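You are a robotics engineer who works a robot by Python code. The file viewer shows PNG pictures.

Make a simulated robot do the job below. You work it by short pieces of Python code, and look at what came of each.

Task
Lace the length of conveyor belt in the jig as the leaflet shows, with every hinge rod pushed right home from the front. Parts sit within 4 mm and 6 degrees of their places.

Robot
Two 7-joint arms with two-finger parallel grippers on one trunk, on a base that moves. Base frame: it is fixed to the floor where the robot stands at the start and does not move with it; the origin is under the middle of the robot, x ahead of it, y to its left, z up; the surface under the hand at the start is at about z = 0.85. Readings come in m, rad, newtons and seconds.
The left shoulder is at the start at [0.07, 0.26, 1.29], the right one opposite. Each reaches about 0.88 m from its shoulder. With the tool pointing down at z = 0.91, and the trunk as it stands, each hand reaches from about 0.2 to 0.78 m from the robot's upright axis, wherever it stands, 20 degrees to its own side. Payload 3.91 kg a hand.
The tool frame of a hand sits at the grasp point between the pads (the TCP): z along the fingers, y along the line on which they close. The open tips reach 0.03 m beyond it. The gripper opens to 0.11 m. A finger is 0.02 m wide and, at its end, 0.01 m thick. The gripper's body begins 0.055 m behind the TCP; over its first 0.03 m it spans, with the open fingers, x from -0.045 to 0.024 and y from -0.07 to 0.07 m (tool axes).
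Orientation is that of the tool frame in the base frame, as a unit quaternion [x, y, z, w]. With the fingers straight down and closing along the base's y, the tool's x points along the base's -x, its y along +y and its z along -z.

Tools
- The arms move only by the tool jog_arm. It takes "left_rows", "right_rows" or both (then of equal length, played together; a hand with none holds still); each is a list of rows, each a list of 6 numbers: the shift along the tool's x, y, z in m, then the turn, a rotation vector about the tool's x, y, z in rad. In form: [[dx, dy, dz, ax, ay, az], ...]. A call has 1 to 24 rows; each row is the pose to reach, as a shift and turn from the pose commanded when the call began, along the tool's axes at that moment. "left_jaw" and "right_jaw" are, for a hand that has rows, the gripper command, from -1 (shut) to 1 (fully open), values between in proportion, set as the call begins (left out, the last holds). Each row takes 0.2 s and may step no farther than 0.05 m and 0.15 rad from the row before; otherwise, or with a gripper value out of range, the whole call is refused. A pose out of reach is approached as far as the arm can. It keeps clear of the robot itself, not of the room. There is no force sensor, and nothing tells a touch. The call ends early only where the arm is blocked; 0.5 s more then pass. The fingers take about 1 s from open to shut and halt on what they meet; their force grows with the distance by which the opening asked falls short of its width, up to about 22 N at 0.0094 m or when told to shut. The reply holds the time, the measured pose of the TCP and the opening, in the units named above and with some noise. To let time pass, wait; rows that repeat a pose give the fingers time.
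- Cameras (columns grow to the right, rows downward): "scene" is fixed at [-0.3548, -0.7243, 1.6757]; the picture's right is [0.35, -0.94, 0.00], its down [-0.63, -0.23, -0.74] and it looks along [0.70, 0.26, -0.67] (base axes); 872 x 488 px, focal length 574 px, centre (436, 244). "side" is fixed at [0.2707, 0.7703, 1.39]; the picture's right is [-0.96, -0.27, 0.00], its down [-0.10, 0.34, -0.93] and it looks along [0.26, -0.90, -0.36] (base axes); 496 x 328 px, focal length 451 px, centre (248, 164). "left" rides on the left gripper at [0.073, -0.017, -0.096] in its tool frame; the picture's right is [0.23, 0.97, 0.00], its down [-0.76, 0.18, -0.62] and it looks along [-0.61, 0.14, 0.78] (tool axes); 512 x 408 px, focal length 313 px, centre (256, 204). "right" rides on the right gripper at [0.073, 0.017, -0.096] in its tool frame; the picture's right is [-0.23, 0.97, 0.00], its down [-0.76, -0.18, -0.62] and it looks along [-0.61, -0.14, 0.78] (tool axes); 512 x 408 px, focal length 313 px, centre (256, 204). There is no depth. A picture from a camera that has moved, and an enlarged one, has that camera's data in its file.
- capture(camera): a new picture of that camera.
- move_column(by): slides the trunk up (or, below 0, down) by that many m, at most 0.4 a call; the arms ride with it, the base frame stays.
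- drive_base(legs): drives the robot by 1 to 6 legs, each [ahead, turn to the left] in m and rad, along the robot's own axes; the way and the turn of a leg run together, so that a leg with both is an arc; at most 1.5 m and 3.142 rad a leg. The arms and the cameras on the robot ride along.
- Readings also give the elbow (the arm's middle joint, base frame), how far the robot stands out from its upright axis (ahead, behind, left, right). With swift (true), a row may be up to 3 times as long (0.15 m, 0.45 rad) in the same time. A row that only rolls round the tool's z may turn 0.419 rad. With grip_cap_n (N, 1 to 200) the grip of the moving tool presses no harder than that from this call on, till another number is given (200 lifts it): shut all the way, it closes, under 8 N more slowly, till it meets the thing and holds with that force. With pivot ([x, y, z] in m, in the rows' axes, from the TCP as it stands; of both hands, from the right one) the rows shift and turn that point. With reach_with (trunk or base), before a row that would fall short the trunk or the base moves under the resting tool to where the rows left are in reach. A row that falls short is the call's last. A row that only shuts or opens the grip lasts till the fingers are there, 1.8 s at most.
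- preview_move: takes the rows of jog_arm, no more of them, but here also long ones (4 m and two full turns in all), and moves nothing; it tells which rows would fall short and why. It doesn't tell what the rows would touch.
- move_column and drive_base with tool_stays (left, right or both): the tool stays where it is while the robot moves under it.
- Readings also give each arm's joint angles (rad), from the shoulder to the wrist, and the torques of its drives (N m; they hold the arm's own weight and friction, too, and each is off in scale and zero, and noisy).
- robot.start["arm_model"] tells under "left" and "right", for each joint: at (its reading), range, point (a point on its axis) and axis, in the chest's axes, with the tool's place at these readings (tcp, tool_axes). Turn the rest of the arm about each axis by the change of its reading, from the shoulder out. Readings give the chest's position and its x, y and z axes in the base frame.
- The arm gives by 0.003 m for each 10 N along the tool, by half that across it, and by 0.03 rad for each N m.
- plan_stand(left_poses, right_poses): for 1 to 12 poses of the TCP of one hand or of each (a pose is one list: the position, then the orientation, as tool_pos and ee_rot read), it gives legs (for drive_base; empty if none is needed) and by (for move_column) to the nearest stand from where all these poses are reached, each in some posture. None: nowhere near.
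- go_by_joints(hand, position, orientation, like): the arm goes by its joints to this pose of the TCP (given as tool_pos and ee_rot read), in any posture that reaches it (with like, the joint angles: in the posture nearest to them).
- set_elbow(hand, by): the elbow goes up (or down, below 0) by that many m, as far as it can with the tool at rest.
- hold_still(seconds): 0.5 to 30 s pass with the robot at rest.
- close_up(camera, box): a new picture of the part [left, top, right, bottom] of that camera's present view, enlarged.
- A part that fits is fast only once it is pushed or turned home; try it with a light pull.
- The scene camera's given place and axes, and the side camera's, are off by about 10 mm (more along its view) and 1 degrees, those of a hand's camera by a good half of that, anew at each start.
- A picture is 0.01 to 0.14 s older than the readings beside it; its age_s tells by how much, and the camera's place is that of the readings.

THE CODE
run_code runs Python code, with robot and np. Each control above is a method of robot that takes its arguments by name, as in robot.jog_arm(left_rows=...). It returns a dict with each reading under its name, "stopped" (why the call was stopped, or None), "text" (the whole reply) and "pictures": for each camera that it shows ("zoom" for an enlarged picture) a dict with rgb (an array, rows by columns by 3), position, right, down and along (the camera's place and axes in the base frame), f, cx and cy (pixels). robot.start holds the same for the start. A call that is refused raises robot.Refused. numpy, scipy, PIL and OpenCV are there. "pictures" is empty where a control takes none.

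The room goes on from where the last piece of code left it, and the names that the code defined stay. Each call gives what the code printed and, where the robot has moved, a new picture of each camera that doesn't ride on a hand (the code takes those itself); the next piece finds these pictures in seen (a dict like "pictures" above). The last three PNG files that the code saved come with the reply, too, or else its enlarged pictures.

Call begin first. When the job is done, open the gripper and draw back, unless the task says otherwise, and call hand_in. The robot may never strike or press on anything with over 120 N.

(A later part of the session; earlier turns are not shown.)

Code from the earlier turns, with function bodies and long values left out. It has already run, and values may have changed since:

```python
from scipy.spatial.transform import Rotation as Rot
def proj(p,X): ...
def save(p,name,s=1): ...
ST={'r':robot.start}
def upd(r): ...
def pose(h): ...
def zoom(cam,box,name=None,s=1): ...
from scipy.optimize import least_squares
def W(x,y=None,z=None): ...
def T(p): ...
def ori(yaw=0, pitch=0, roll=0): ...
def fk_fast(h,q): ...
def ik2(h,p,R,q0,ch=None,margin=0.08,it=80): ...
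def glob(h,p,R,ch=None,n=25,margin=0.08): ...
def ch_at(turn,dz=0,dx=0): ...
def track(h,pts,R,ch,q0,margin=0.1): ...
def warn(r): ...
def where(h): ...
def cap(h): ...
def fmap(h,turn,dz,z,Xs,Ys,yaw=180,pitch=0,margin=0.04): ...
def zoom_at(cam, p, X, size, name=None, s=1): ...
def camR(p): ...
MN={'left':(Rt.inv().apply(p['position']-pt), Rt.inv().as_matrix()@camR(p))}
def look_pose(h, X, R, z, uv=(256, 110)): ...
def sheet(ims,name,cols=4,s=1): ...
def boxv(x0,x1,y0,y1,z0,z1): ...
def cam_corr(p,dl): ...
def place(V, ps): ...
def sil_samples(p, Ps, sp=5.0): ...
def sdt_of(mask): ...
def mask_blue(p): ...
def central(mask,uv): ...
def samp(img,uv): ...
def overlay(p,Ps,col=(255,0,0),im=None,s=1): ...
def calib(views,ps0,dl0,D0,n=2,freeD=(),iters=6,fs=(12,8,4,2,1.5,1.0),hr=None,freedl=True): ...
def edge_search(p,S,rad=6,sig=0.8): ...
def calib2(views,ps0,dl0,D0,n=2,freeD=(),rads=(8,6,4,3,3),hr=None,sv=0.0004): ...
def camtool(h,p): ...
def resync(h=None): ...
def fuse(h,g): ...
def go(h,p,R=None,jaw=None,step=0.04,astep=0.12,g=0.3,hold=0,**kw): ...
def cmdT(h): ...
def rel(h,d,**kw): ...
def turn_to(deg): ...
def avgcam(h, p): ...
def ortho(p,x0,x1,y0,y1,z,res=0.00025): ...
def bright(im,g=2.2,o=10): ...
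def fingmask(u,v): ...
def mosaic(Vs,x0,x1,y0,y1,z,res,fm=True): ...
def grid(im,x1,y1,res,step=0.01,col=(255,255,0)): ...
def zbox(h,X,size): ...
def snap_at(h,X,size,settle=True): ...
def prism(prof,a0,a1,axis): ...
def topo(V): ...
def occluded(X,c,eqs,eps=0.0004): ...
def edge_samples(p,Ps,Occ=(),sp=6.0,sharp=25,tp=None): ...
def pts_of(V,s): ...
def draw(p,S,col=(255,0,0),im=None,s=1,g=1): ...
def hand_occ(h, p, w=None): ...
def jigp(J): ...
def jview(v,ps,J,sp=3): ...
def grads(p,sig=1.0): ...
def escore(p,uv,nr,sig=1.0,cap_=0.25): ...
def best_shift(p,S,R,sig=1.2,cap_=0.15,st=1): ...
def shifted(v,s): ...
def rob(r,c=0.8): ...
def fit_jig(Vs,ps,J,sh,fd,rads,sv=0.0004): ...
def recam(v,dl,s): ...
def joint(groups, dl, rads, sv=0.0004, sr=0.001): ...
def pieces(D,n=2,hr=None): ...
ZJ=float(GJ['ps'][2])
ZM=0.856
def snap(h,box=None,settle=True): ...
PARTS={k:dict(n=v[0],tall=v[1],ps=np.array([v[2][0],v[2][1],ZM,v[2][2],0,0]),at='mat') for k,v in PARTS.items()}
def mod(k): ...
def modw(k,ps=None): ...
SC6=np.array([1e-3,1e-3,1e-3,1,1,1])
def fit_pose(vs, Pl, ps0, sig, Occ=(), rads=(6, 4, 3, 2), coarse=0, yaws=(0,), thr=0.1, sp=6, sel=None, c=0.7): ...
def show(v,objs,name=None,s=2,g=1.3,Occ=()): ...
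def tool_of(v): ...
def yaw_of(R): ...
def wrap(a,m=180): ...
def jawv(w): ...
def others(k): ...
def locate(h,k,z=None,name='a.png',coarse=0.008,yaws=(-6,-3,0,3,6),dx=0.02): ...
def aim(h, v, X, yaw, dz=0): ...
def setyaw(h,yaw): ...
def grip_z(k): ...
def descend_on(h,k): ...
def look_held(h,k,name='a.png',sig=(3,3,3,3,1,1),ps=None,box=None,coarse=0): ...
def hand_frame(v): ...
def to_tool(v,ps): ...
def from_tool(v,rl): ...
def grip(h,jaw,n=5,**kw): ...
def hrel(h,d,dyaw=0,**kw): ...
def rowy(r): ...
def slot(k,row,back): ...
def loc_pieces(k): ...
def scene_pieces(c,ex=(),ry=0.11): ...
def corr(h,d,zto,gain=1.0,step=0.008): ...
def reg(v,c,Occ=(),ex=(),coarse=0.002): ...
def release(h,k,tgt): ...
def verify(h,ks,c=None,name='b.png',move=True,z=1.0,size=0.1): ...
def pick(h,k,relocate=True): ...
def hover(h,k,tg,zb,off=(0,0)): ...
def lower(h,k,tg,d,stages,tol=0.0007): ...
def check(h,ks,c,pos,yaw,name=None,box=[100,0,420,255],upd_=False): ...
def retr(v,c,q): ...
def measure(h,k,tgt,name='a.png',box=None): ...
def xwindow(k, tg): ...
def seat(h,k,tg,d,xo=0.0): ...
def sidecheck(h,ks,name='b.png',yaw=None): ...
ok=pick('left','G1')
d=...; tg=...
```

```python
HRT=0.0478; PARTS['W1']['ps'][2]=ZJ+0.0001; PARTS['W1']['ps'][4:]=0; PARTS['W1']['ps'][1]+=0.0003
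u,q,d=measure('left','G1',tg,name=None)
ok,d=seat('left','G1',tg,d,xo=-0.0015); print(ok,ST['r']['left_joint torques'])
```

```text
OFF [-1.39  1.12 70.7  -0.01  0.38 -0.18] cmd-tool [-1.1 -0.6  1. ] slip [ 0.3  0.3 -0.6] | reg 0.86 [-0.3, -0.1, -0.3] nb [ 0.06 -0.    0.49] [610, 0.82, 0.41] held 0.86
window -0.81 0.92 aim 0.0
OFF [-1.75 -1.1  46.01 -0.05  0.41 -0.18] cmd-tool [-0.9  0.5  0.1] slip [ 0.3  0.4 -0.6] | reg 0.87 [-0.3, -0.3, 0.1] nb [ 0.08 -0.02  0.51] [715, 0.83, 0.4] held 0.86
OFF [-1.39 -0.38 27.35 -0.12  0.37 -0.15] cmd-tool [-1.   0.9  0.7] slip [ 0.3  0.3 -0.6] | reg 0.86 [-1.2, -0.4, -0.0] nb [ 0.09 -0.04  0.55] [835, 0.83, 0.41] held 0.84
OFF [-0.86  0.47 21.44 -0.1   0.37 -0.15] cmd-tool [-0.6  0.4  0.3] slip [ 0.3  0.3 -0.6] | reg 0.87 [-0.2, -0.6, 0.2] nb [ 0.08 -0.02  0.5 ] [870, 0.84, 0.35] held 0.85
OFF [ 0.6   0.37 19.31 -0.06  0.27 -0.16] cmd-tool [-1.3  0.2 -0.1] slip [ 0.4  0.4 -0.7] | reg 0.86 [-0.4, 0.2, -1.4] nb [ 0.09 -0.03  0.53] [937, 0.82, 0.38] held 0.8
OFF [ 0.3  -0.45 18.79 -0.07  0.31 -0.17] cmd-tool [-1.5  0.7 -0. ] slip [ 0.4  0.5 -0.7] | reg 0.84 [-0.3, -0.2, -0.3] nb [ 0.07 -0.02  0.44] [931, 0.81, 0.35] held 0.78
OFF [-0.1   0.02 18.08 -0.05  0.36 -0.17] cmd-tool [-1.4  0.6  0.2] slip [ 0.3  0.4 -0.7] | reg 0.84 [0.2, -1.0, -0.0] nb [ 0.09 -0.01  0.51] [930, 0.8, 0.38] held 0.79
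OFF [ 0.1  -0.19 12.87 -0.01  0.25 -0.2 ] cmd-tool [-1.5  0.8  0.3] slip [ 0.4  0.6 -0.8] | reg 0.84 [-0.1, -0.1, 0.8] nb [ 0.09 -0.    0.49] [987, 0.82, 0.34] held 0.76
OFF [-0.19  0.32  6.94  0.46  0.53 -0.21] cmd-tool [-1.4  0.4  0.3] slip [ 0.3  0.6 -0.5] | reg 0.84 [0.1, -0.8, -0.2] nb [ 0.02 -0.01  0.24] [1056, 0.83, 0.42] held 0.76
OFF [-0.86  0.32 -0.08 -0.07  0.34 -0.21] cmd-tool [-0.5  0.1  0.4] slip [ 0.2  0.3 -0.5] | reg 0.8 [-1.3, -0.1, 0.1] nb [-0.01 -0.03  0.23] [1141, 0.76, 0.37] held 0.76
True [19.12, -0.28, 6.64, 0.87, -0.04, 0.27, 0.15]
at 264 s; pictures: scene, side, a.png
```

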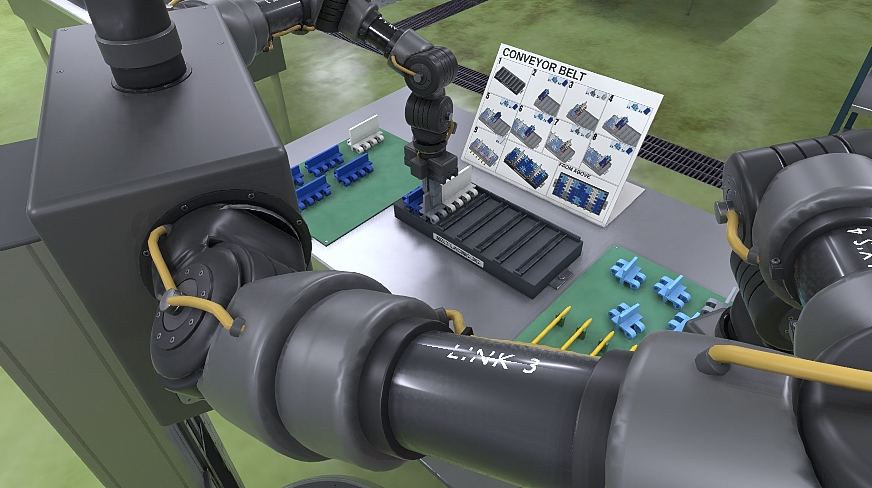

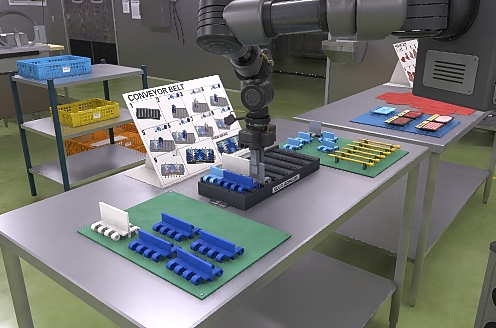

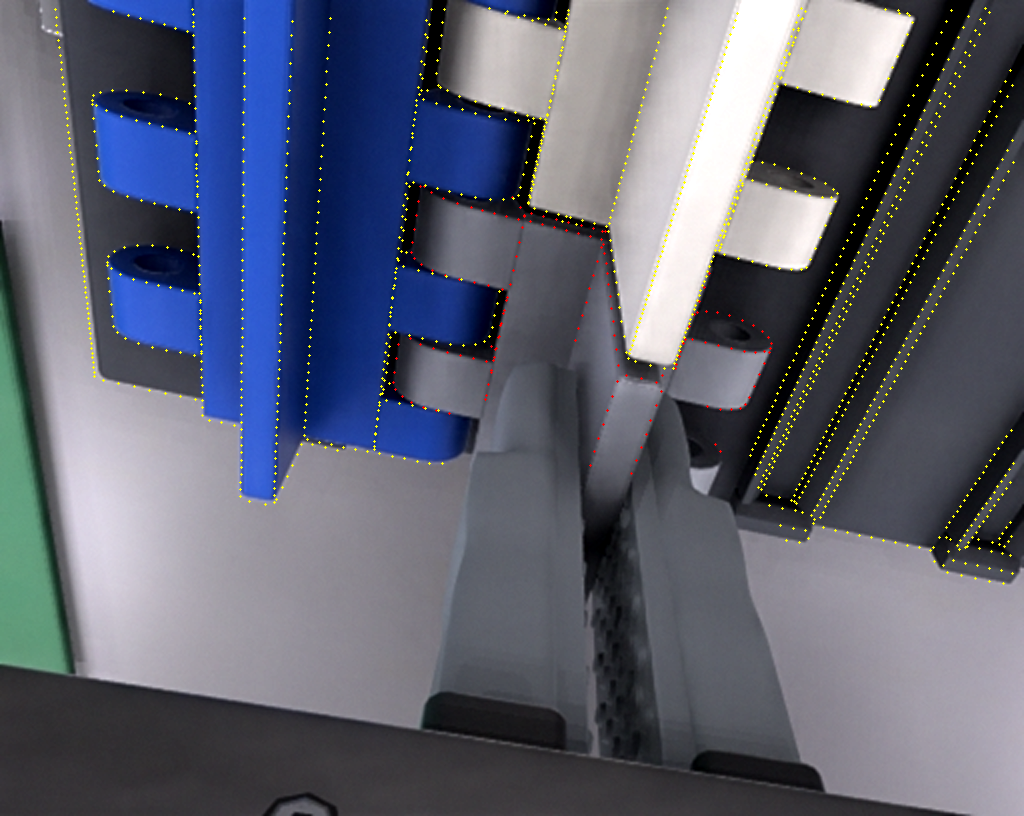

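```python
def trim(h,k,tg,d,xt,tol=0.00022,n=6):
    for i in range(n):
        if abs(d[0]-xt)<tol and d[2]<0.001: break
        rel(h,[np.clip(0.8*(xt-d[0]),-0.001,0.001),0,np.clip(0.0004-d[2],-0.0006,0.0003)]); u,q,d=measure(h,k,tg)
    return d
d=trim('left','G1',tg,d,0.0005)
release('left','G1',tg); u=sidecheck('left',['G1','W1','B1','L1'])
```

```text
OFF [ 0.43 -0.06  0.92  0.    1.39 -0.2 ] cmd-tool [-1.2  0.4 -0.3] slip [-0.1  0.4  0.4] | reg 0.81 [0.3, 0.4, -0.1] nb [ 0.02 -0.    0.26] [1167, 0.82, 0.47] held 0.75
open 0.0264
reg {'n': 844, 'inl': 0.77, 'med': 0.37, 'd': [-1.1, -0.5, -0.3, 0.0, -0.1, -0.0]}
   G1 [ 1.23  0.16  0.02 -0.13  0.36 -0.09] {'n': 195, 'inl': 0.85, 'med': 0.42}
   W1 [ 0.9  -0.15  0.13  0.17 -0.07  0.19] {'n': 371, 'inl': 0.77, 'med': 0.4}
   B1 [0.22 0.19 0.25 0.21 0.19 0.24] {'n': 283, 'inl': 0.76, 'med': 0.33}
   L1 [0.51 0.19 0.11 0.04 0.06 0.21] {'n': 119, 'inl': 0.93, 'med': 0.38}
at 272 s; pictures: scene, side, a.png, b.png
```

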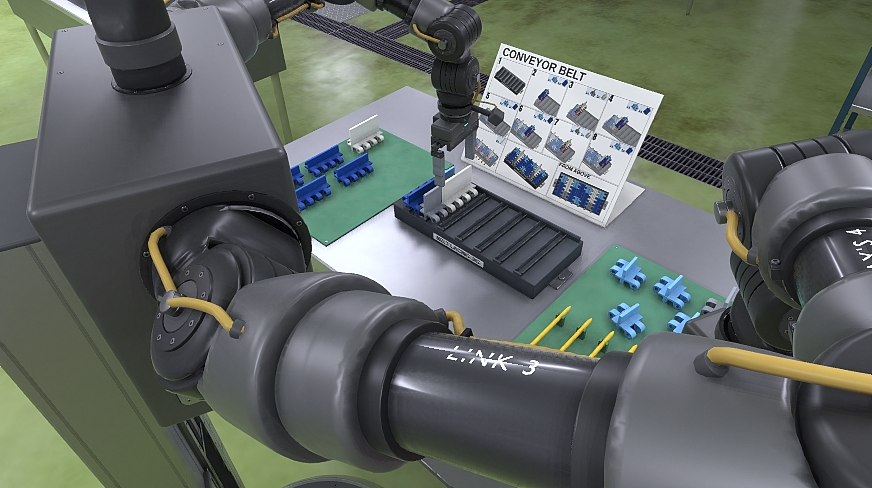

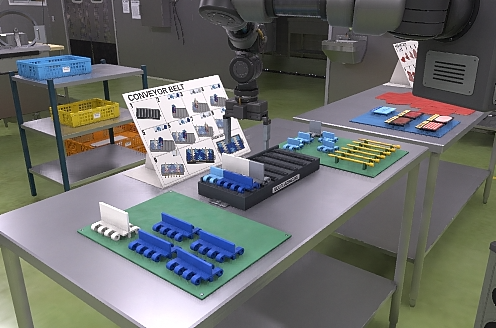

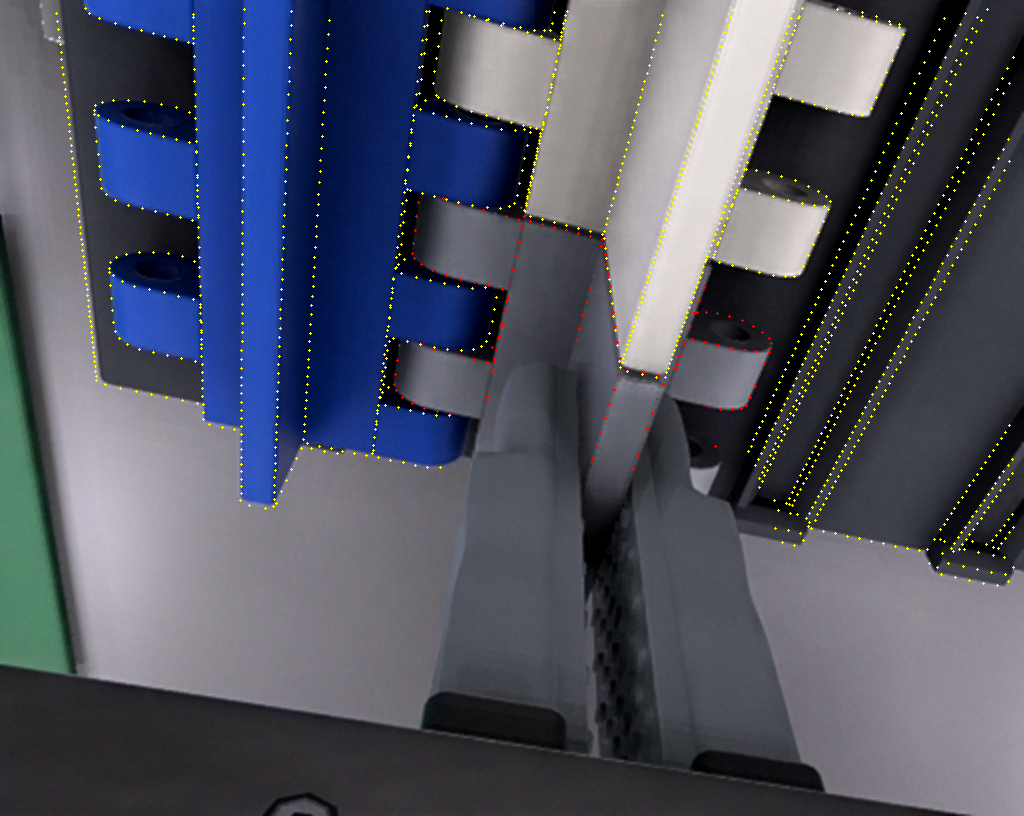

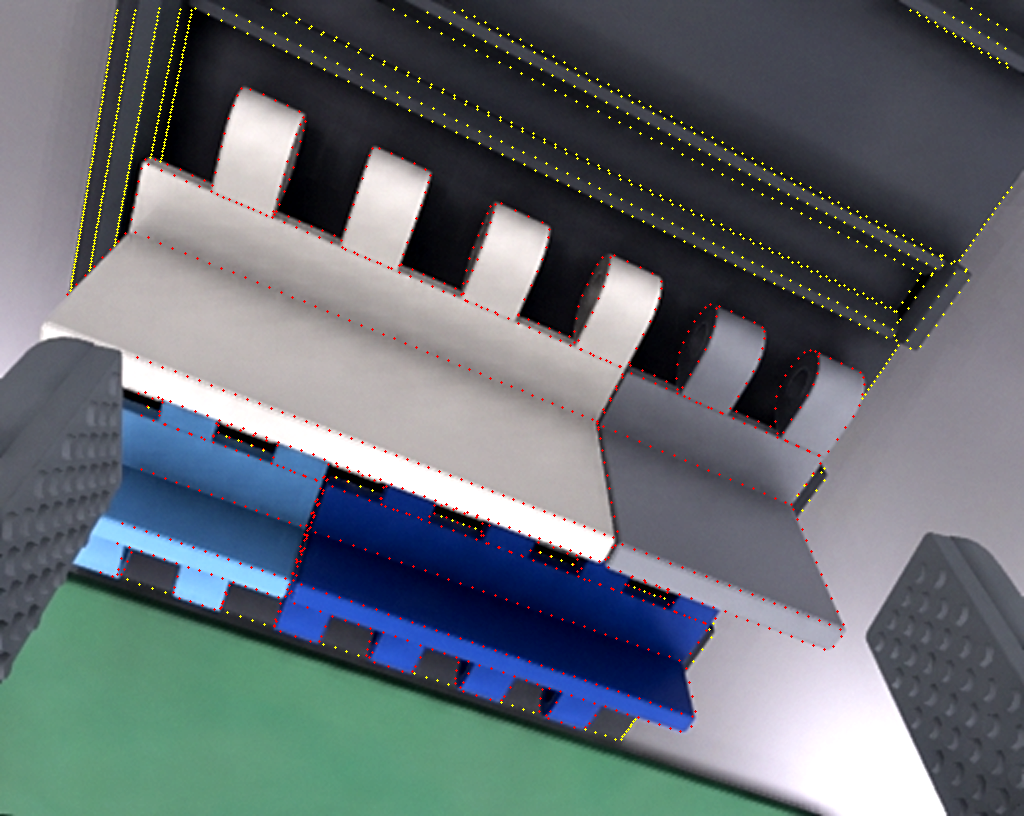

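```python
def do(h,k,row,back,via=None):
    if via is not None: go(h,via,ori(180))
    if not pick(h,k): print('PICK FAILED'); return False,None,None
    tg=slot(k,row,back); lo,hi=xwindow(k,tg)
    mate=[j for j in PARTS if PARTS[j]['at']=='jig' and abs(PARTS[j]['tgt'][1]-tg[1])<0.01]
    xo=0.5*(lo+hi)+((0.0015 if back else -0.0015) if mate else 0)
    if not hover(h,k,tg,0.072 if (PARTS[k]['tall'] and mate) else 0.045,(xo+(np.sign(xo)*0.001 if mate else 0),-0.0005)): return False,tg,None
    u,q,d=measure(h,k,tg)
    ok,d=seat(h,k,tg,d,xo=xo)
    return ok,tg,d
def seat(h,k,tg,d,xo=0.0):
    lo,hi=xwindow(k,tg); xc=0.5*(lo+hi); xc=float(np.clip(0,min(xc,lo+0.00065),max(xc,hi-0.00065))); print('window',round(lo*1e3,2),round(hi*1e3,2),'aim',round(xc*1e3,2)); ST['xc']=xc
    e=lambda x:np.array([x,0,0,0,0,0])
    for z,x in ([(0.045,xo)] if d[2]>0.055 else [])+[(0.028,xo),(0.021,0.7*xc+xo*0.3)]:
        corr(h,d-e(x),z,step=0.01,gain=0.8); u,q,d=measure(h,k,tg,name=None)
        if d[2]-z>0.0025: print('HELD UP'); show(u,[modw(k,q)],'a.png'); return False,d
    for tr in range(3):
        for i in range(6):
            if d[2]<0.0197 and abs(d[0]-xc)<0.00025 and abs(d[1])<0.0006 and abs(d[3])<0.3: break
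            corr(h,d-e(xc),max(0.0175,min(0.0188,d[2]-0.0004)),gain=0.7); u,q,d=measure(h,k,tg,name=None)
        rel(h,[0,0,0.0128-d[2]],step=0.003); u,q,d=measure(h,k,tg)
        if d[2]<0.0145: break
        print('on top of the knuckles; up and again'); rel(h,[0,0,0.008],step=0.004); u,q,d=measure(h,k,tg,name=None)
    else: return False,d
    for z in (0.007,0.0004):
        dd=d-e(xc); dd[:2]=np.clip(dd[:2],-0.0006,0.0006); corr(h,dd,z,gain=0.7,step=0.004); u,q,d=measure(h,k,tg)
        if d[2]-z>0.0015: print('HELD UP'); return False,d
    return True,d
ok,tg,d=do('left','B4',3,False,via=[0.0,0.25,1.02]); print(ok)
```

```text
B4 [-0.0359  0.3915  0.8558  0.2282  0.0055  0.052 ] {'n': 651, 'inl': 0.91, 'med': 0.36}
B4 in tool [  1.3341  -1.9758 -49.0688   0.0198  -0.2694  -0.118 ] {'n': 527, 'inl': 0.81, 'med': 0.37}
width 0.0052
B4 in tool [ -0.0555  -0.0327 -48.4786  -0.2125   0.8944   0.1055] {'n': 464, 'inl': 0.51, 'med': 0.44}
OFF [ 1.96 -0.57 45.91  0.03  1.18 -0.09] cmd-tool [-0.8 -0.4 -0.3] slip [-0.1  0.5  0.4] | reg 0.81 [-0.5, -0.4, -0.4] nb [-0.08  0.03  0.09] [561, 0.66, 0.5] held 0.49
window 0.36 1.76 aim 1.01
OFF [ 0.97 -0.57 28.19 -0.03  1.2  -0.06] cmd-tool [-0.5  0.1 -0.5] slip [-0.1  0.5  0.4] | reg 0.83 [-0.5, -0.2, 0.3] nb [-0.02 -0.05  0.23] [591, 0.71, 0.44] held 0.47
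OFF [ 0.81  0.54 20.28  0.11  1.39 -0.07] cmd-tool [-0.5 -0.7 -0.2] slip [-0.3  0.1  0.6] | reg 0.83 [-0.4, 0.2, -0.2] nb [-0.02 -0.01  0.09] [545, 0.77, 0.42] held 0.45
OFF [ 1.04  0.08 19.64 -0.07  1.23 -0.03] cmd-tool [-0.4 -0.4 -0.5] slip [-0.1  0.6  0.5] | reg 0.82 [-0.6, -0.2, -0.2] nb [-0.07  0.02  0.01] [629, 0.76, 0.45] held 0.5
OFF [ 1.95 -0.31 13.48  0.07  0.95 -0.05] cmd-tool [-1.  -0.  -1.1] slip [0.2 0.7 0.2] | reg 0.84 [-0.5, -0.4, 0.4] nb [-0.07  0.04 -0.06] [673, 0.78, 0.47] held 0.52
OFF [1.85 0.85 7.89 0.08 0.31 0.11] cmd-tool [-1.1 -0.6 -0.9] slip [ 0.5  1.8 -0.4] | reg 0.86 [-0.4, 0.1, 0.1] nb [-0.08  0.05 -0.08] [711, 0.83, 0.37] held 0.54
OFF [1.25 0.25 0.57 0.08 1.06 0.14] cmd-tool [-1.3 -0.6 -2.1] slip [0.1 0.8 0.2] | reg 0.79 [-1.0, -0.2, 0.5] nb [-0.26 -0.01  0.09] [772, 0.78, 0.42] held 0.61
True
at 295 s; pictures: scene, side, p.png, a.png
```

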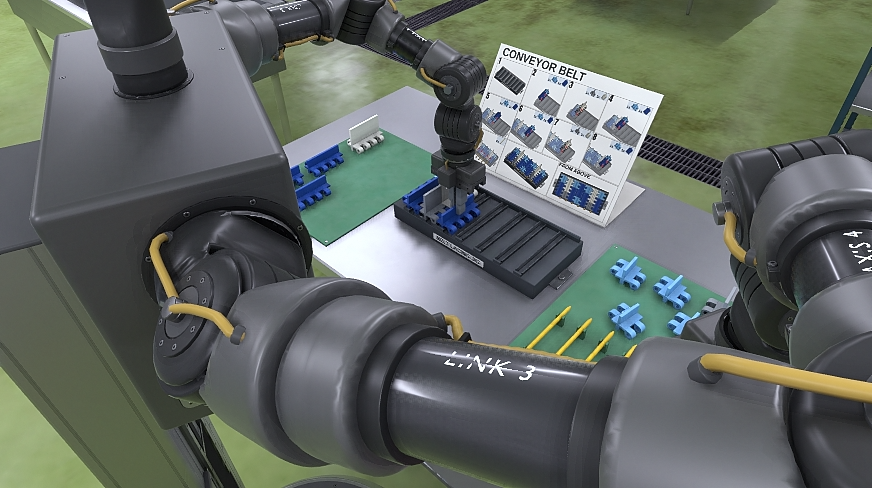

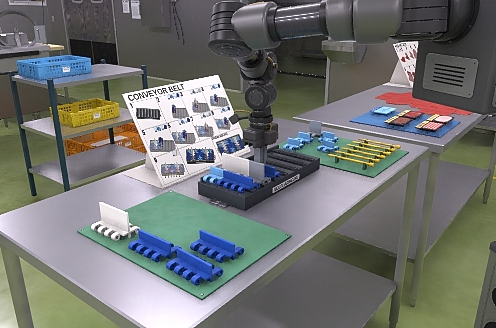

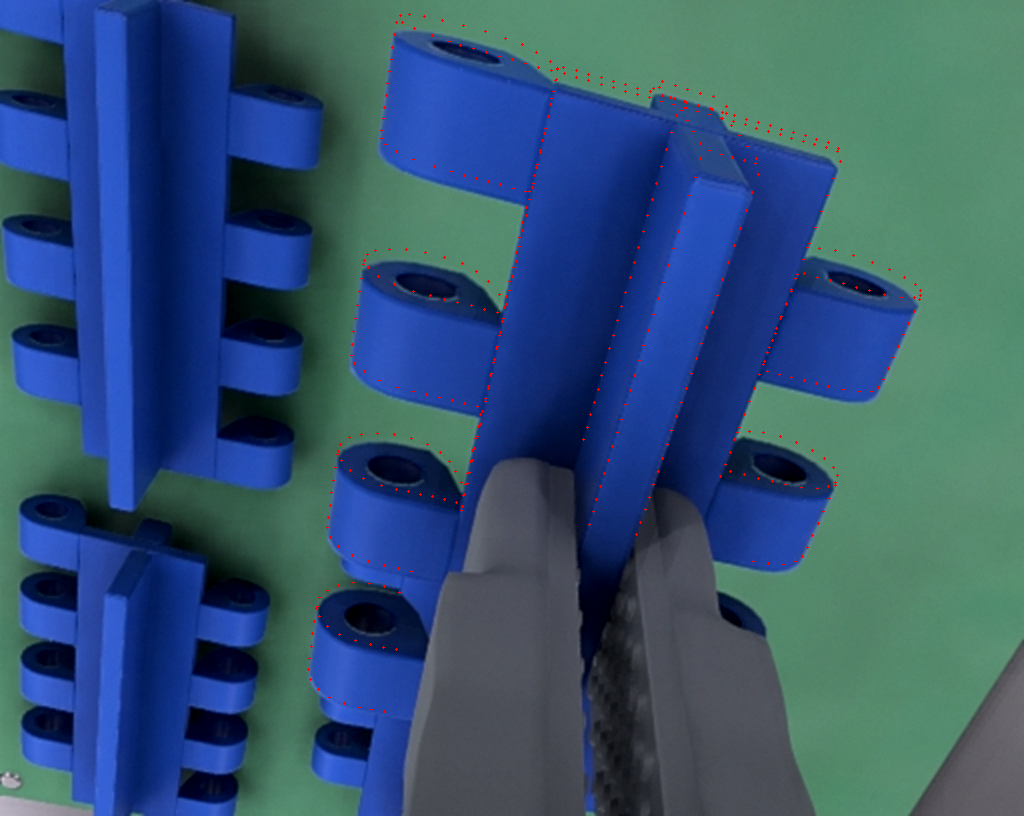

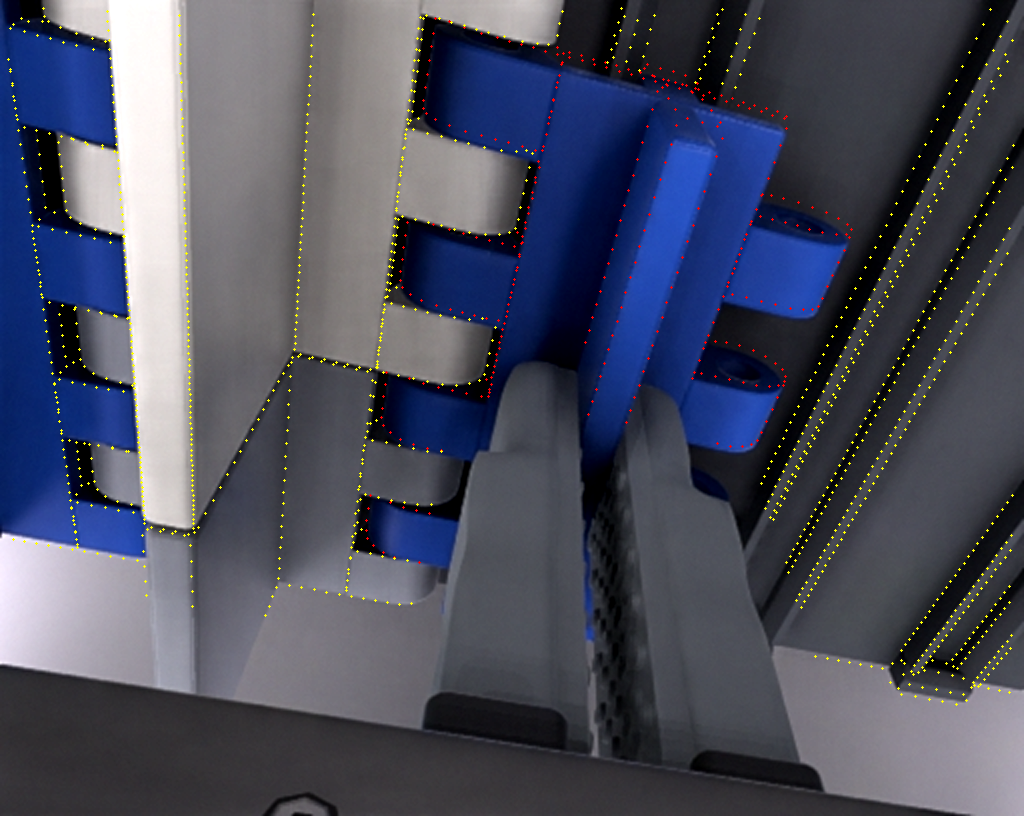

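```python
def look_held(h,k,name='a.png',sig=(3,3,3,3,1,1),ps=None,box=None,coarse=0.003,Occ=()):
    v=snap(h,box or [96,0,396,239])
    if ps is None: ps=from_tool(v,PARTS[k]['rel'])
    best=None
    for co,dx in ((coarse,0),(0,0),(0,0.0012),(0,-0.0012),(0,0.0024),(0,-0.0024)):
        q,info=fit_pose(v,mod(k),ps+[dx,0,0,0,0,0],sig,Occ,coarse=co,rads=(6,4,3,2,2))
        if best is None or info['inl']>best[1]['inl']: best=(q,info)
        if best[1]['inl']>0.76: break
    q,info=best; ST['hi']=info
    rl=to_tool(v,q); print(k,'in tool',np.round(rl/SC6,2),info)
    if name: show(v,[modw(k,q)],name)
    return v,q,rl
v,q,rl=look_held('left','B4',name=None,Occ=[W(x+tg[:3]) for x in scene_pieces(tg[:3])[0]]); PARTS['B4']['rel']=rl
u,q,d=measure('left','B4',tg)
print(ST['r']['left_joint torques'])
```

```text
B4 in tool [ -1.16   0.07 -48.42  -0.21  -0.22   0.07] {'n': 405, 'inl': 0.82, 'med': 0.43}
OFF [ 0.15  0.2  -0.08  0.08 -0.46  0.12] cmd-tool [-1.4 -0.5 -2.1] slip [ 0.1  0.  -0.2] | reg 0.79 [-1.2, -0.1, 0.5] nb [-0.14 -0.01  0.1 ] [759, 0.8, 0.4] held 0.86
[19.6, -0.17, 5.87, 0.48, 0.13, 0.03, 0.2]
at 296 s; pictures: scene, side, a.png
```

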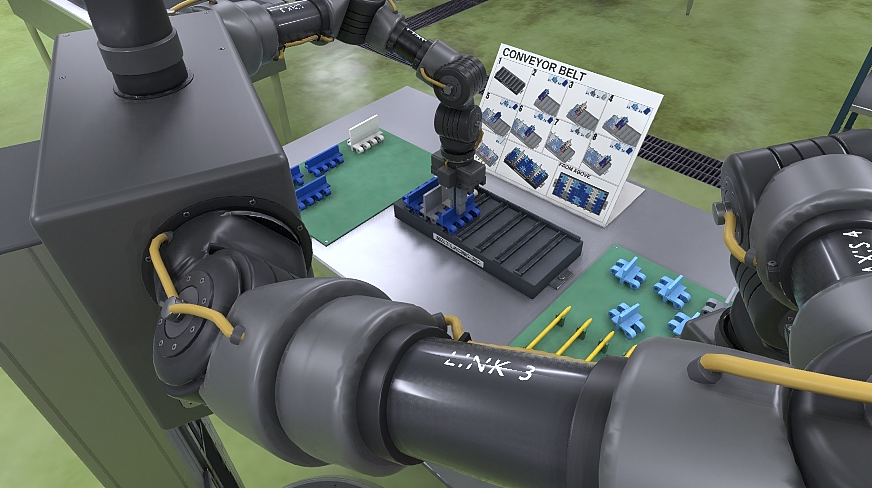

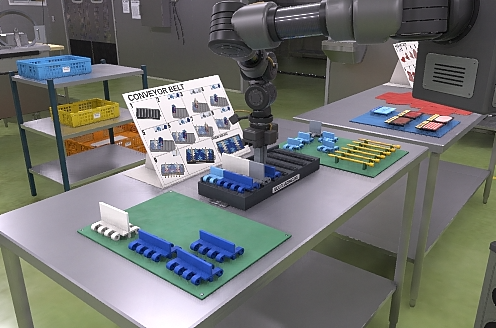

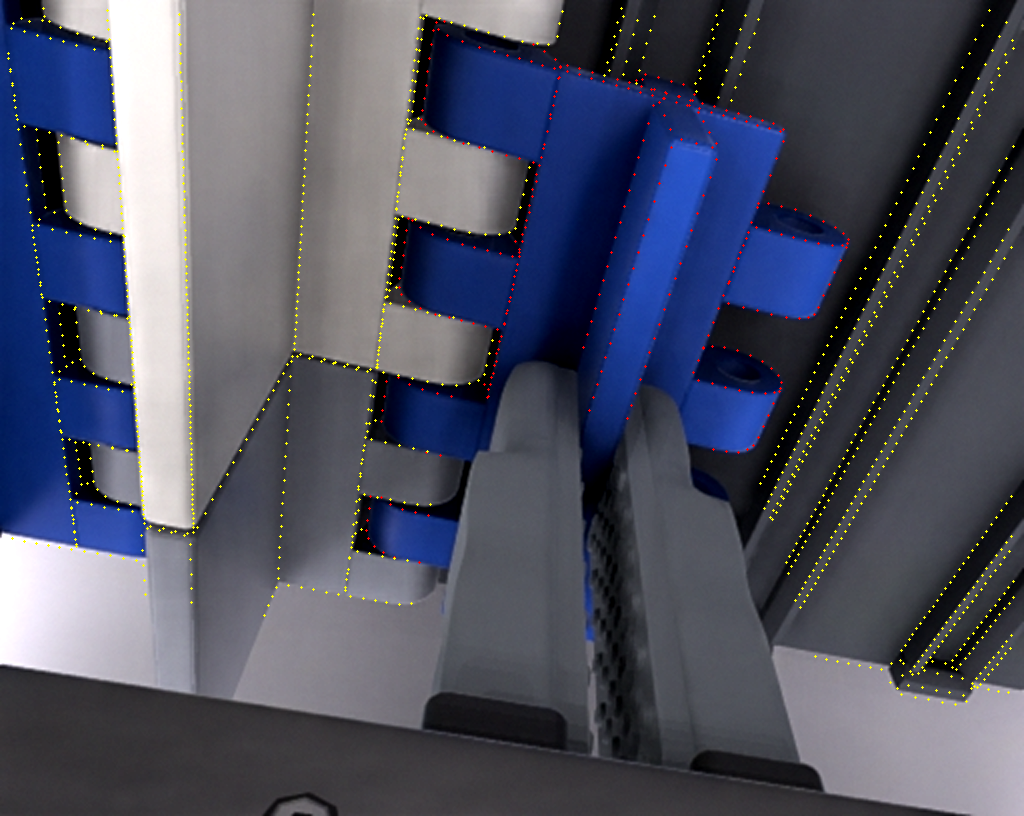

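```python
release('left','B4',tg); u=sidecheck('left',['B4','G1','W1'])
go('left',[-0.12,0.33,1.05],ori(180))
turn_to(24)
where('right'); where('left')
go('right',[0.0,-0.12,1.05],ori(180)); where('right')
p=cap('right'); save(p,'a.png',2)
```

```text
open 0.0262
reg {'n': 989, 'inl': 0.79, 'med': 0.21, 'd': [-0.5, 0.2, 0.4, 0.0, -0.0, 0.0]}
   B4 [-0.43 -0.1   0.15  0.05 -0.07  0.04] {'n': 484, 'inl': 0.82, 'med': 0.33}
   G1 [ 1.   -0.03  0.14 -0.27  0.21  0.06] {'n': 132, 'inl': 0.86, 'med': 0.43}
   W1 [ 0.42 -0.34  0.18 -0.21  0.04 -0.01] {'n': 272, 'inl': 0.95, 'med': 0.43}
base [-0.021, -0.2686, 0.033] 24.84406850753609
right T [-0.0647 -0.2218  1.1909] ypr [-157.28    0.11   -0.11] w 0.1101 q [ 2.27  0.97 -2.2   2.1  -1.35  0.31 -0.49]
left T [-0.5645  0.5804  1.0493] ypr [-132.23   -0.14    0.09] w 0.1099 q [ 1.86  1.54 -2.02  2.07 -1.42 -0.07 -0.65]
right T [ 0.001  -0.1194  1.0509] ypr [179.88  -0.09   0.14] w 0.1101 q [ 1.83  0.66 -2.19  1.69 -1.1   0.15 -0.14]
at 311 s; pictures: scene, side, b.png, a.png
```

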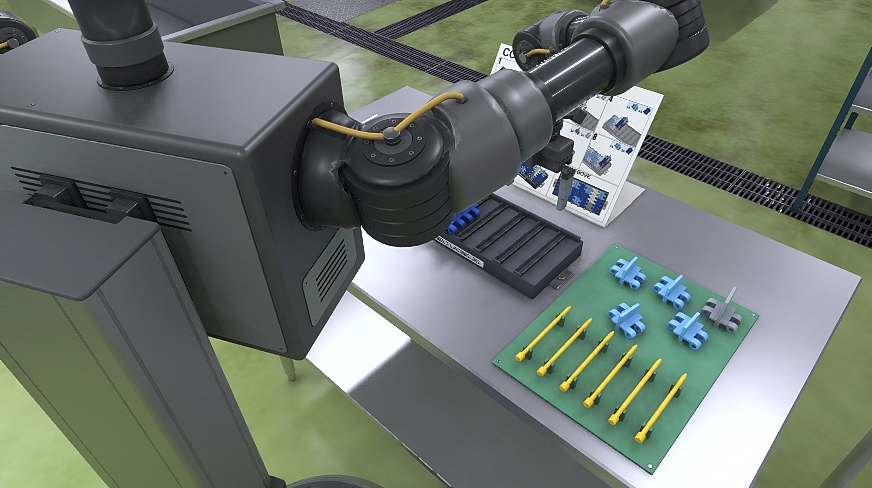

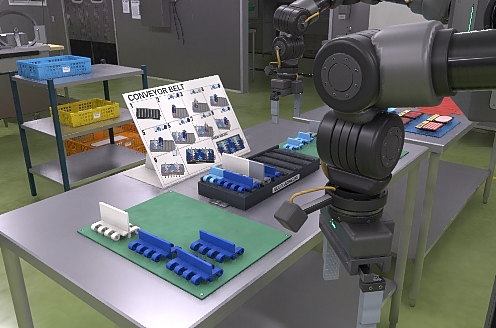

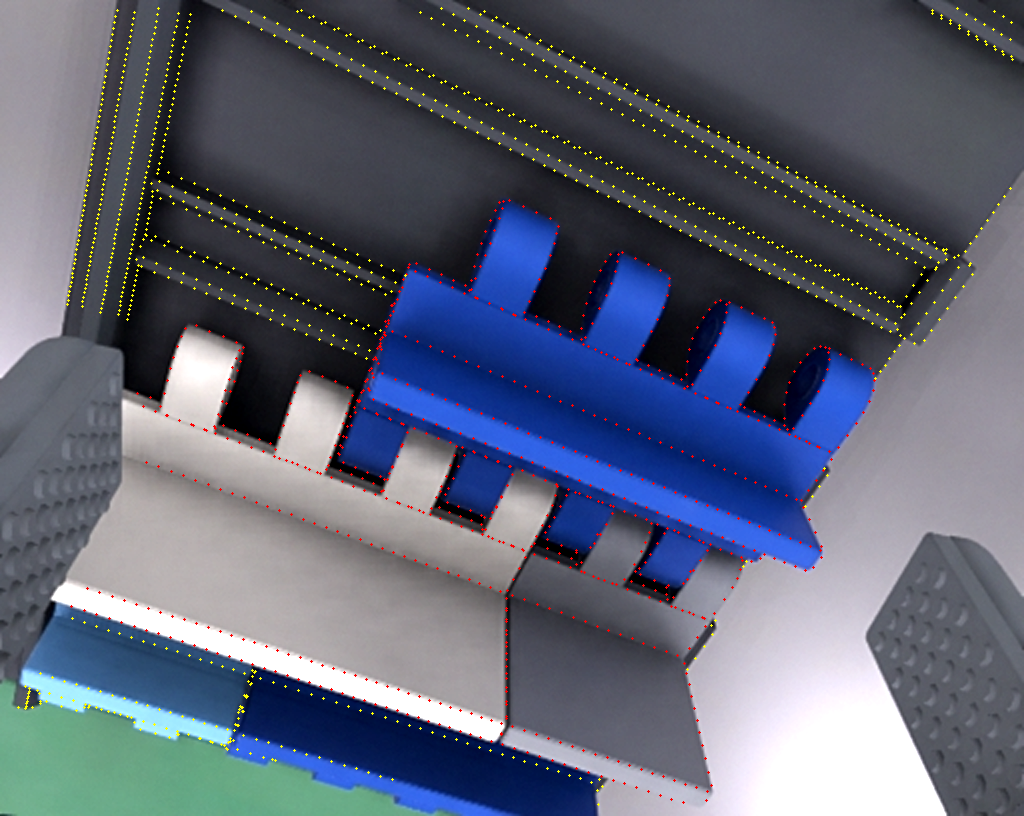

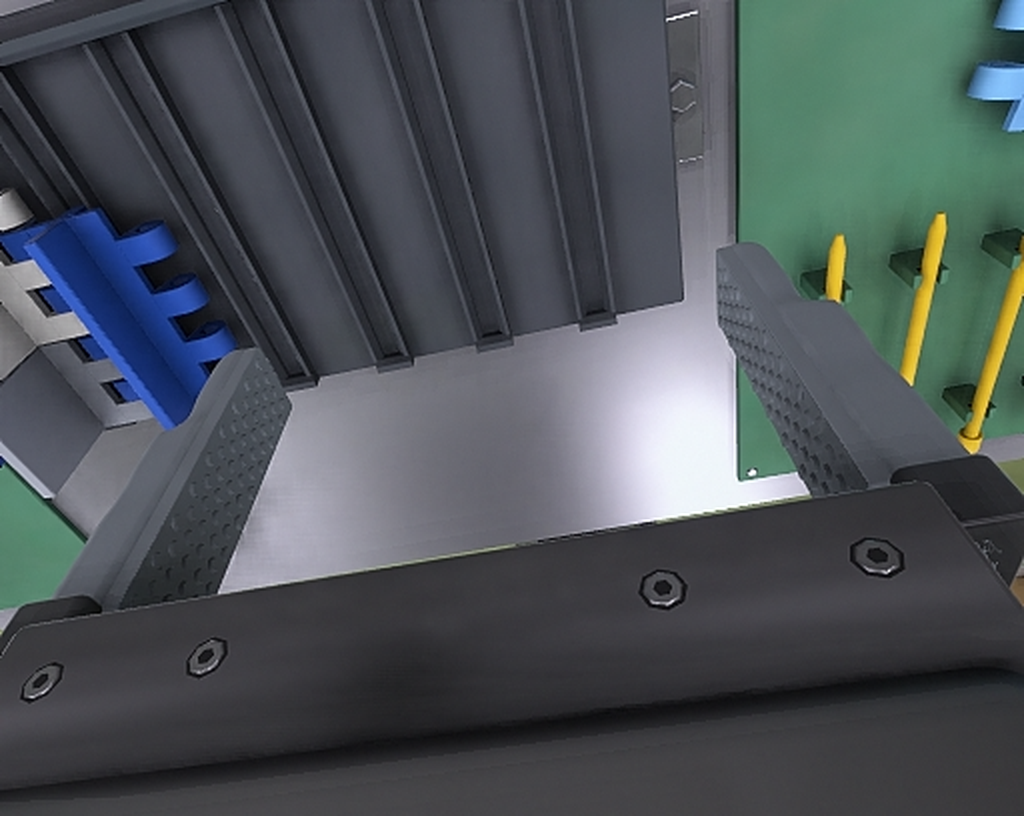

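```python
pt,Rt=pose('right'); MN['right']=(np.array([0.0725,0.0172,-0.0961]), Rt.inv().as_matrix()@camR(p))
RAW=[]
for (x,y,z,yaw,pi,ro) in [(0.02,0.03,1.02,180,0,0),(-0.02,0.06,1.01,180,0,0),(0.06,0.03,1.03,180,18,0),(-0.04,0.04,1.03,180,-15,0),(0.0,-0.01,1.03,180,0,-15),(0.0,0.03,1.02,140,0,0),(0.0,0.03,1.015,90,0,0),(-0.01,0.0,1.0,90,0,0),(-0.03,0.02,1.02,45,0,0),(0.0,0.03,1.07,120,0,0),(0.0,0.03,1.02,225,0,0),(-0.01,0.06,1.02,270,0,0),(-0.03,0.05,1.02,310,0,0)]:
    R=ori(yaw,pi,ro); q,e,el=ik2('right',W(x,y,z),R,np.array(ST['r']['right_joint angles']),margin=0.03)
    if e>1e-3: print('skip',yaw,e); continue
    go('right',[x,y,z],R); upd(robot.hold_still(seconds=0.5)); pz=zoom('right',[92,0,412,255]); RAW.append((pz,pose('right')))
go('right',[0.0,-0.05,1.03],ori(200))
MN['right']=(np.mean([R.inv().apply(z['position']-t) for z,(t,R) in RAW],0), Rot.from_matrix([R.inv().as_matrix()@camR(z) for z,(t,R) in RAW]).mean().as_matrix()); print(MN['right'])
VR=[]
for z,(t,R) in RAW:
    sv=ST['r']; ST['r']={'right_tool_pos':t,'right_ee_rot':R.as_quat()}; raw=avgcam('right',z); ST['r']=sv
    q=cam_corr(raw,np.zeros(6)); q.update(raw=raw,h='right',w=0.11); VR.append(q)
c=np.array([0,0.04,ZJ]); Psc,nj=scene_pieces(c,ry=0.16); Pw=[W(x+c) for x in Psc]
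sheet([draw(v,edge_samples(v,Pw,hand_occ('right',v),5),g=1.5) for v in VR],'s.png',4,0.9)
```

```text
skip 180 0.011161035320972084
(array([ 0.0724,  0.0165, -0.0962]), array([[-0.2271, -0.7618, -0.6067],
       [ 0.9739, -0.1775, -0.1417],
       [ 0.0003, -0.623 ,  0.7822]]))
at 344 s; pictures: scene, side, s.png
```

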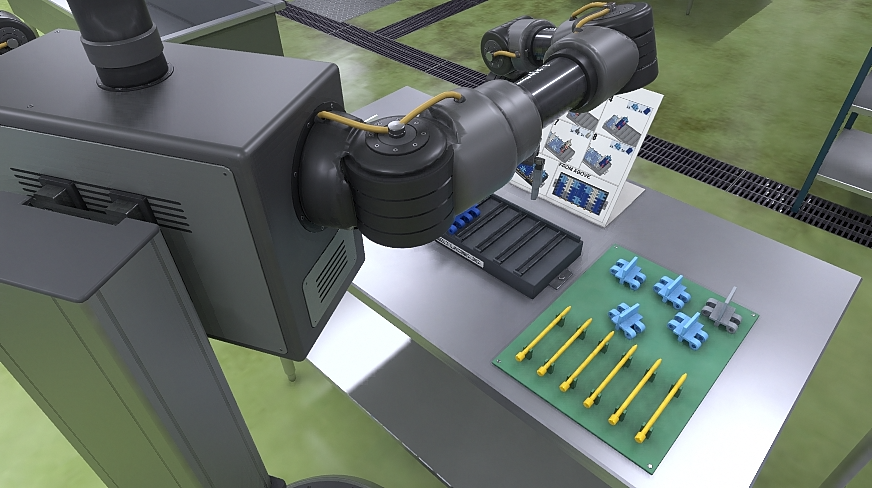

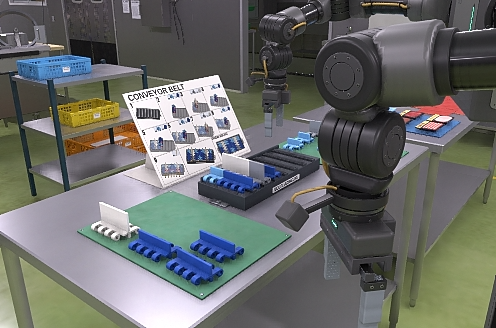

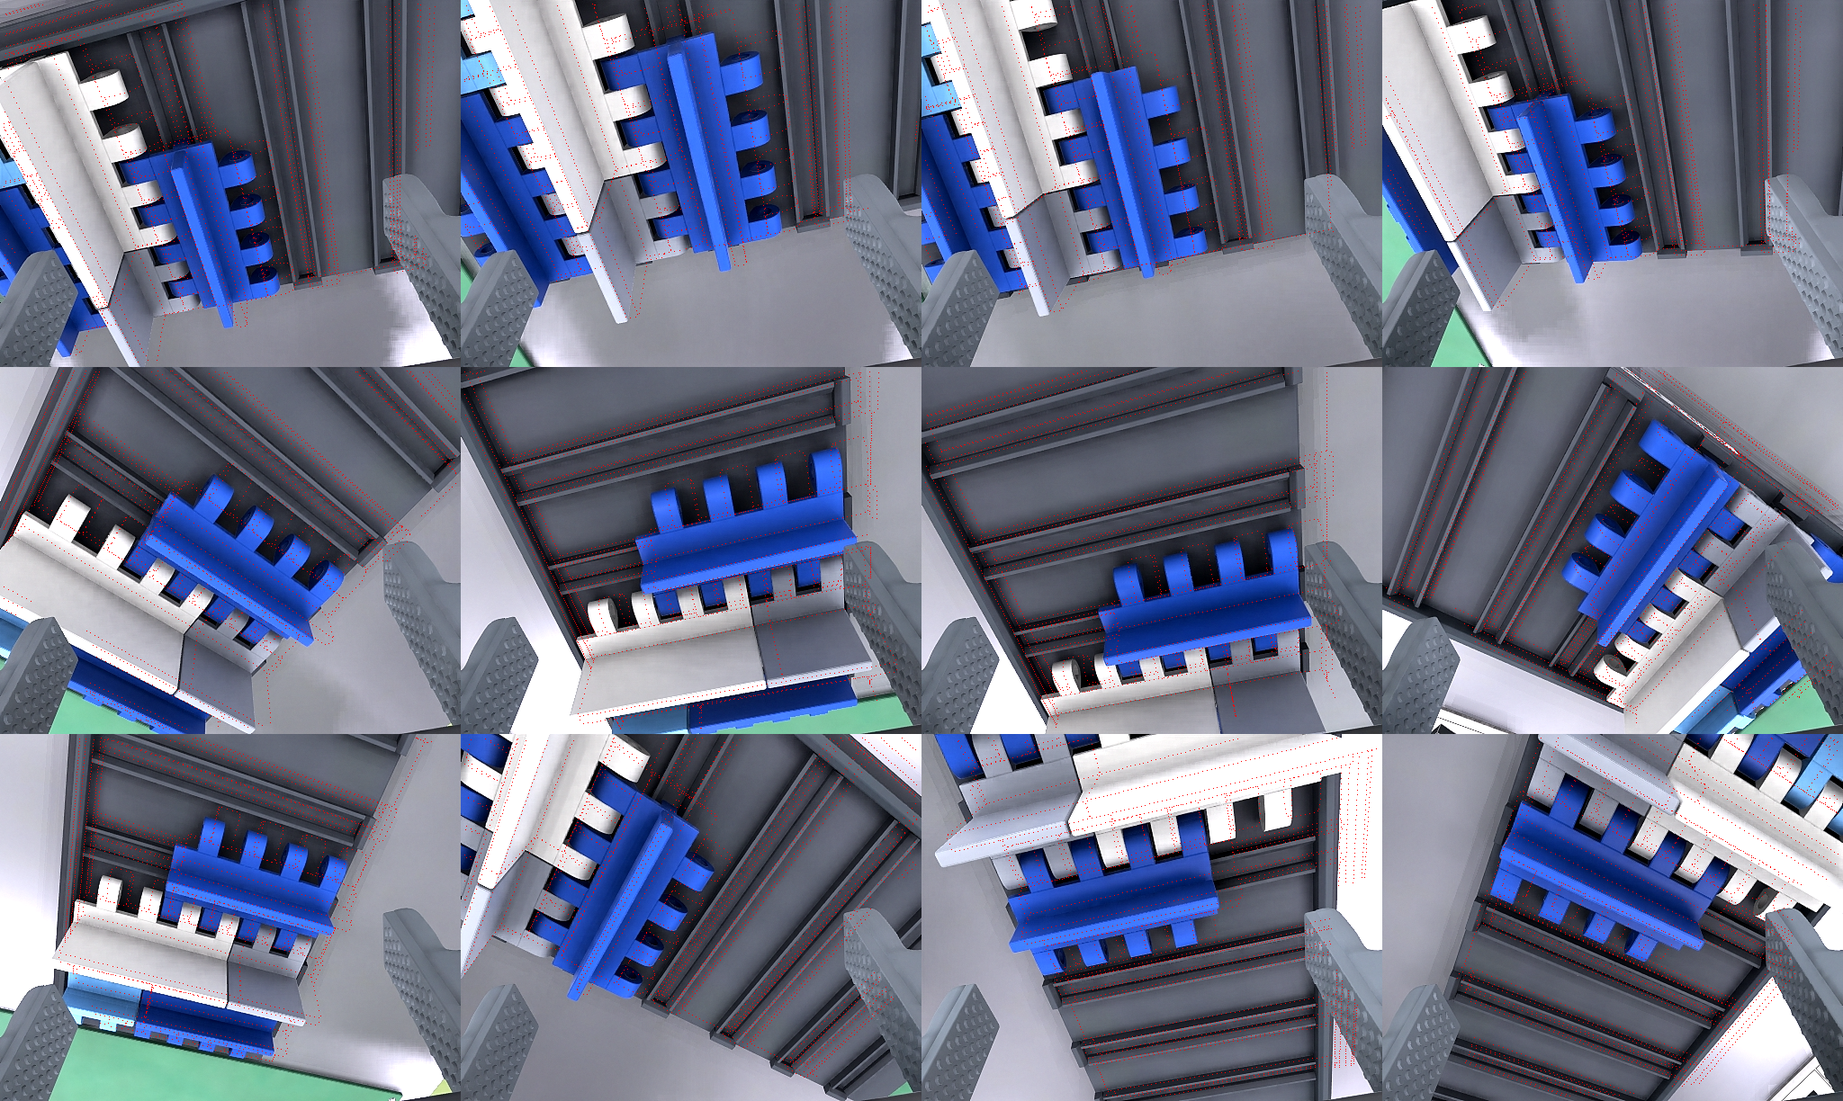

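```python
Vw=np.concatenate(Pw); tpw=[topo(x) for x in Pw]
def prep(dl,sp=8,mods=False):
    out=[]
    for v in VR:
        c_=recam(v,dl,0); s=edge_samples(c_,Pw,hand_occ('right',v),sp,tp=tpw)
        if mods: s=s[s[:,0]>=nj]
        out.append((pts_of(Vw,s),s))
    return out
pr=prep(np.array([0.007,0,0,0,0,0]),10)
def score(dl,sig=2.0):
    return np.mean([escore(v,proj(cam_corr(v['raw'],dl),X),s[:,4:6],sig,0.2).mean() for v,(X,s) in zip(VR,pr)])
res=[(score(np.array([x,y,z,0,0,0])*1e-3),x,y,z) for x in np.arange(3,13,1.) for y in np.arange(-6,6,1.) for z in np.arange(-12,13,3.)]
res.sort(reverse=True); print(res[:5])
from scipy.optimize import minimize
x0=np.r_[res[0][1:],0,0,0]
so=minimize(lambda x:-score(x*[1e-3,1e-3,1e-3,3e-3,3e-3,3e-3],1.5),x0,method='Nelder-Mead',options=dict(initial_simplex=np.r_[[x0],x0+1.5*np.eye(6)],maxfev=900,xatol=0.05))
dlR=so.x*[1e-3,1e-3,1e-3,3e-3,3e-3,3e-3]; print(dlR,so.fun)
def calib3(Vs,dl,Pw,rads,sv=0.0004):
    Vw=np.concatenate(Pw); tpw=[topo(x) for x in Pw]; sh=np.zeros((len(Vs),3))
    for rad in rads:
        S=[];E=[];X=[]
        for v,s_ in zip(Vs,sh):
            s=edge_samples(recam(v,dl,s_),Pw,hand_occ(v['h'],v),7,tp=tpw); e,b=edge_search(v,s,rad); k=b>0.1; S.append(s[k]); E.append(e[k]); X.append(pts_of(Vw,s[k]))
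        def f(x):
            sh=x[6:].reshape(-1,3)*1e-3
            return np.concatenate([0.3*x[:6],3*sh.ravel()/sv]+[rob(((proj(recam(v,x[:6]*1e-3,s_),XX)-e)*s[:,4:6]).sum(1),0.6) for v,s,e,XX,s_ in zip(Vs,S,E,X,sh)])
        so=least_squares(f,np.r_[dl,sh.ravel()]*1e3,max_nfev=8); dl=so.x[:6]*1e-3; sh=so.x[6:].reshape(-1,3)*1e-3
        print(rad,np.round(np.median(np.abs(so.fun)),2),dl,np.std(sh,0)*1e3)
    return dl,sh
dlR,shR=calib3(VR,dlR,Pw,[4,3,3,2,2,2])
sheet([draw(v,edge_samples(recam(v,dlR,s),Pw,hand_occ('right',v),5),g=1.5) for v,s in list(zip(VR,shR))[::2]],'s.png',3,1.2)
```

```text
[(np.float64(0.8295528493691903), np.float64(9.0), np.float64(0.0), np.float64(-12.0)), (np.float64(0.825686905764775), np.float64(9.0), np.float64(-1.0), np.float64(-9.0)), (np.float64(0.8253044267540534), np.float64(8.0), np.float64(-1.0), np.float64(-9.0)), (np.float64(0.8232936946060728), np.float64(9.0), np.float64(-1.0), np.float64(-12.0)), (np.float64(0.8188692257451421), np.float64(8.0), np.float64(0.0), np.float64(-12.0))]
[ 0.0033 -0.0008 -0.0099  0.0001  0.019   0.0125] -0.8830546981403464
4 0.58 [ 0.003  -0.0019 -0.0093 -0.0018  0.0197  0.0103] [0.461  0.4705 0.3361]
3 0.46 [ 0.003  -0.002  -0.0093 -0.0022  0.0198  0.0101] [0.4933 0.5156 0.3626]
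3 0.46 [ 0.003  -0.0021 -0.0093 -0.0021  0.0197  0.0101] [0.5519 0.5227 0.3671]
2 0.38 [ 0.003  -0.0021 -0.0093 -0.0021  0.0198  0.0101] [0.5872 0.527  0.3628]
2 0.38 [ 0.003  -0.0021 -0.0094 -0.0021  0.0198  0.0101] [0.592  0.5274 0.3631]
2 0.38 [ 0.0029 -0.0021 -0.0094 -0.0021  0.0198  0.0101] [0.5928 0.5272 0.363 ]
at 344 s; pictures: s.png
```

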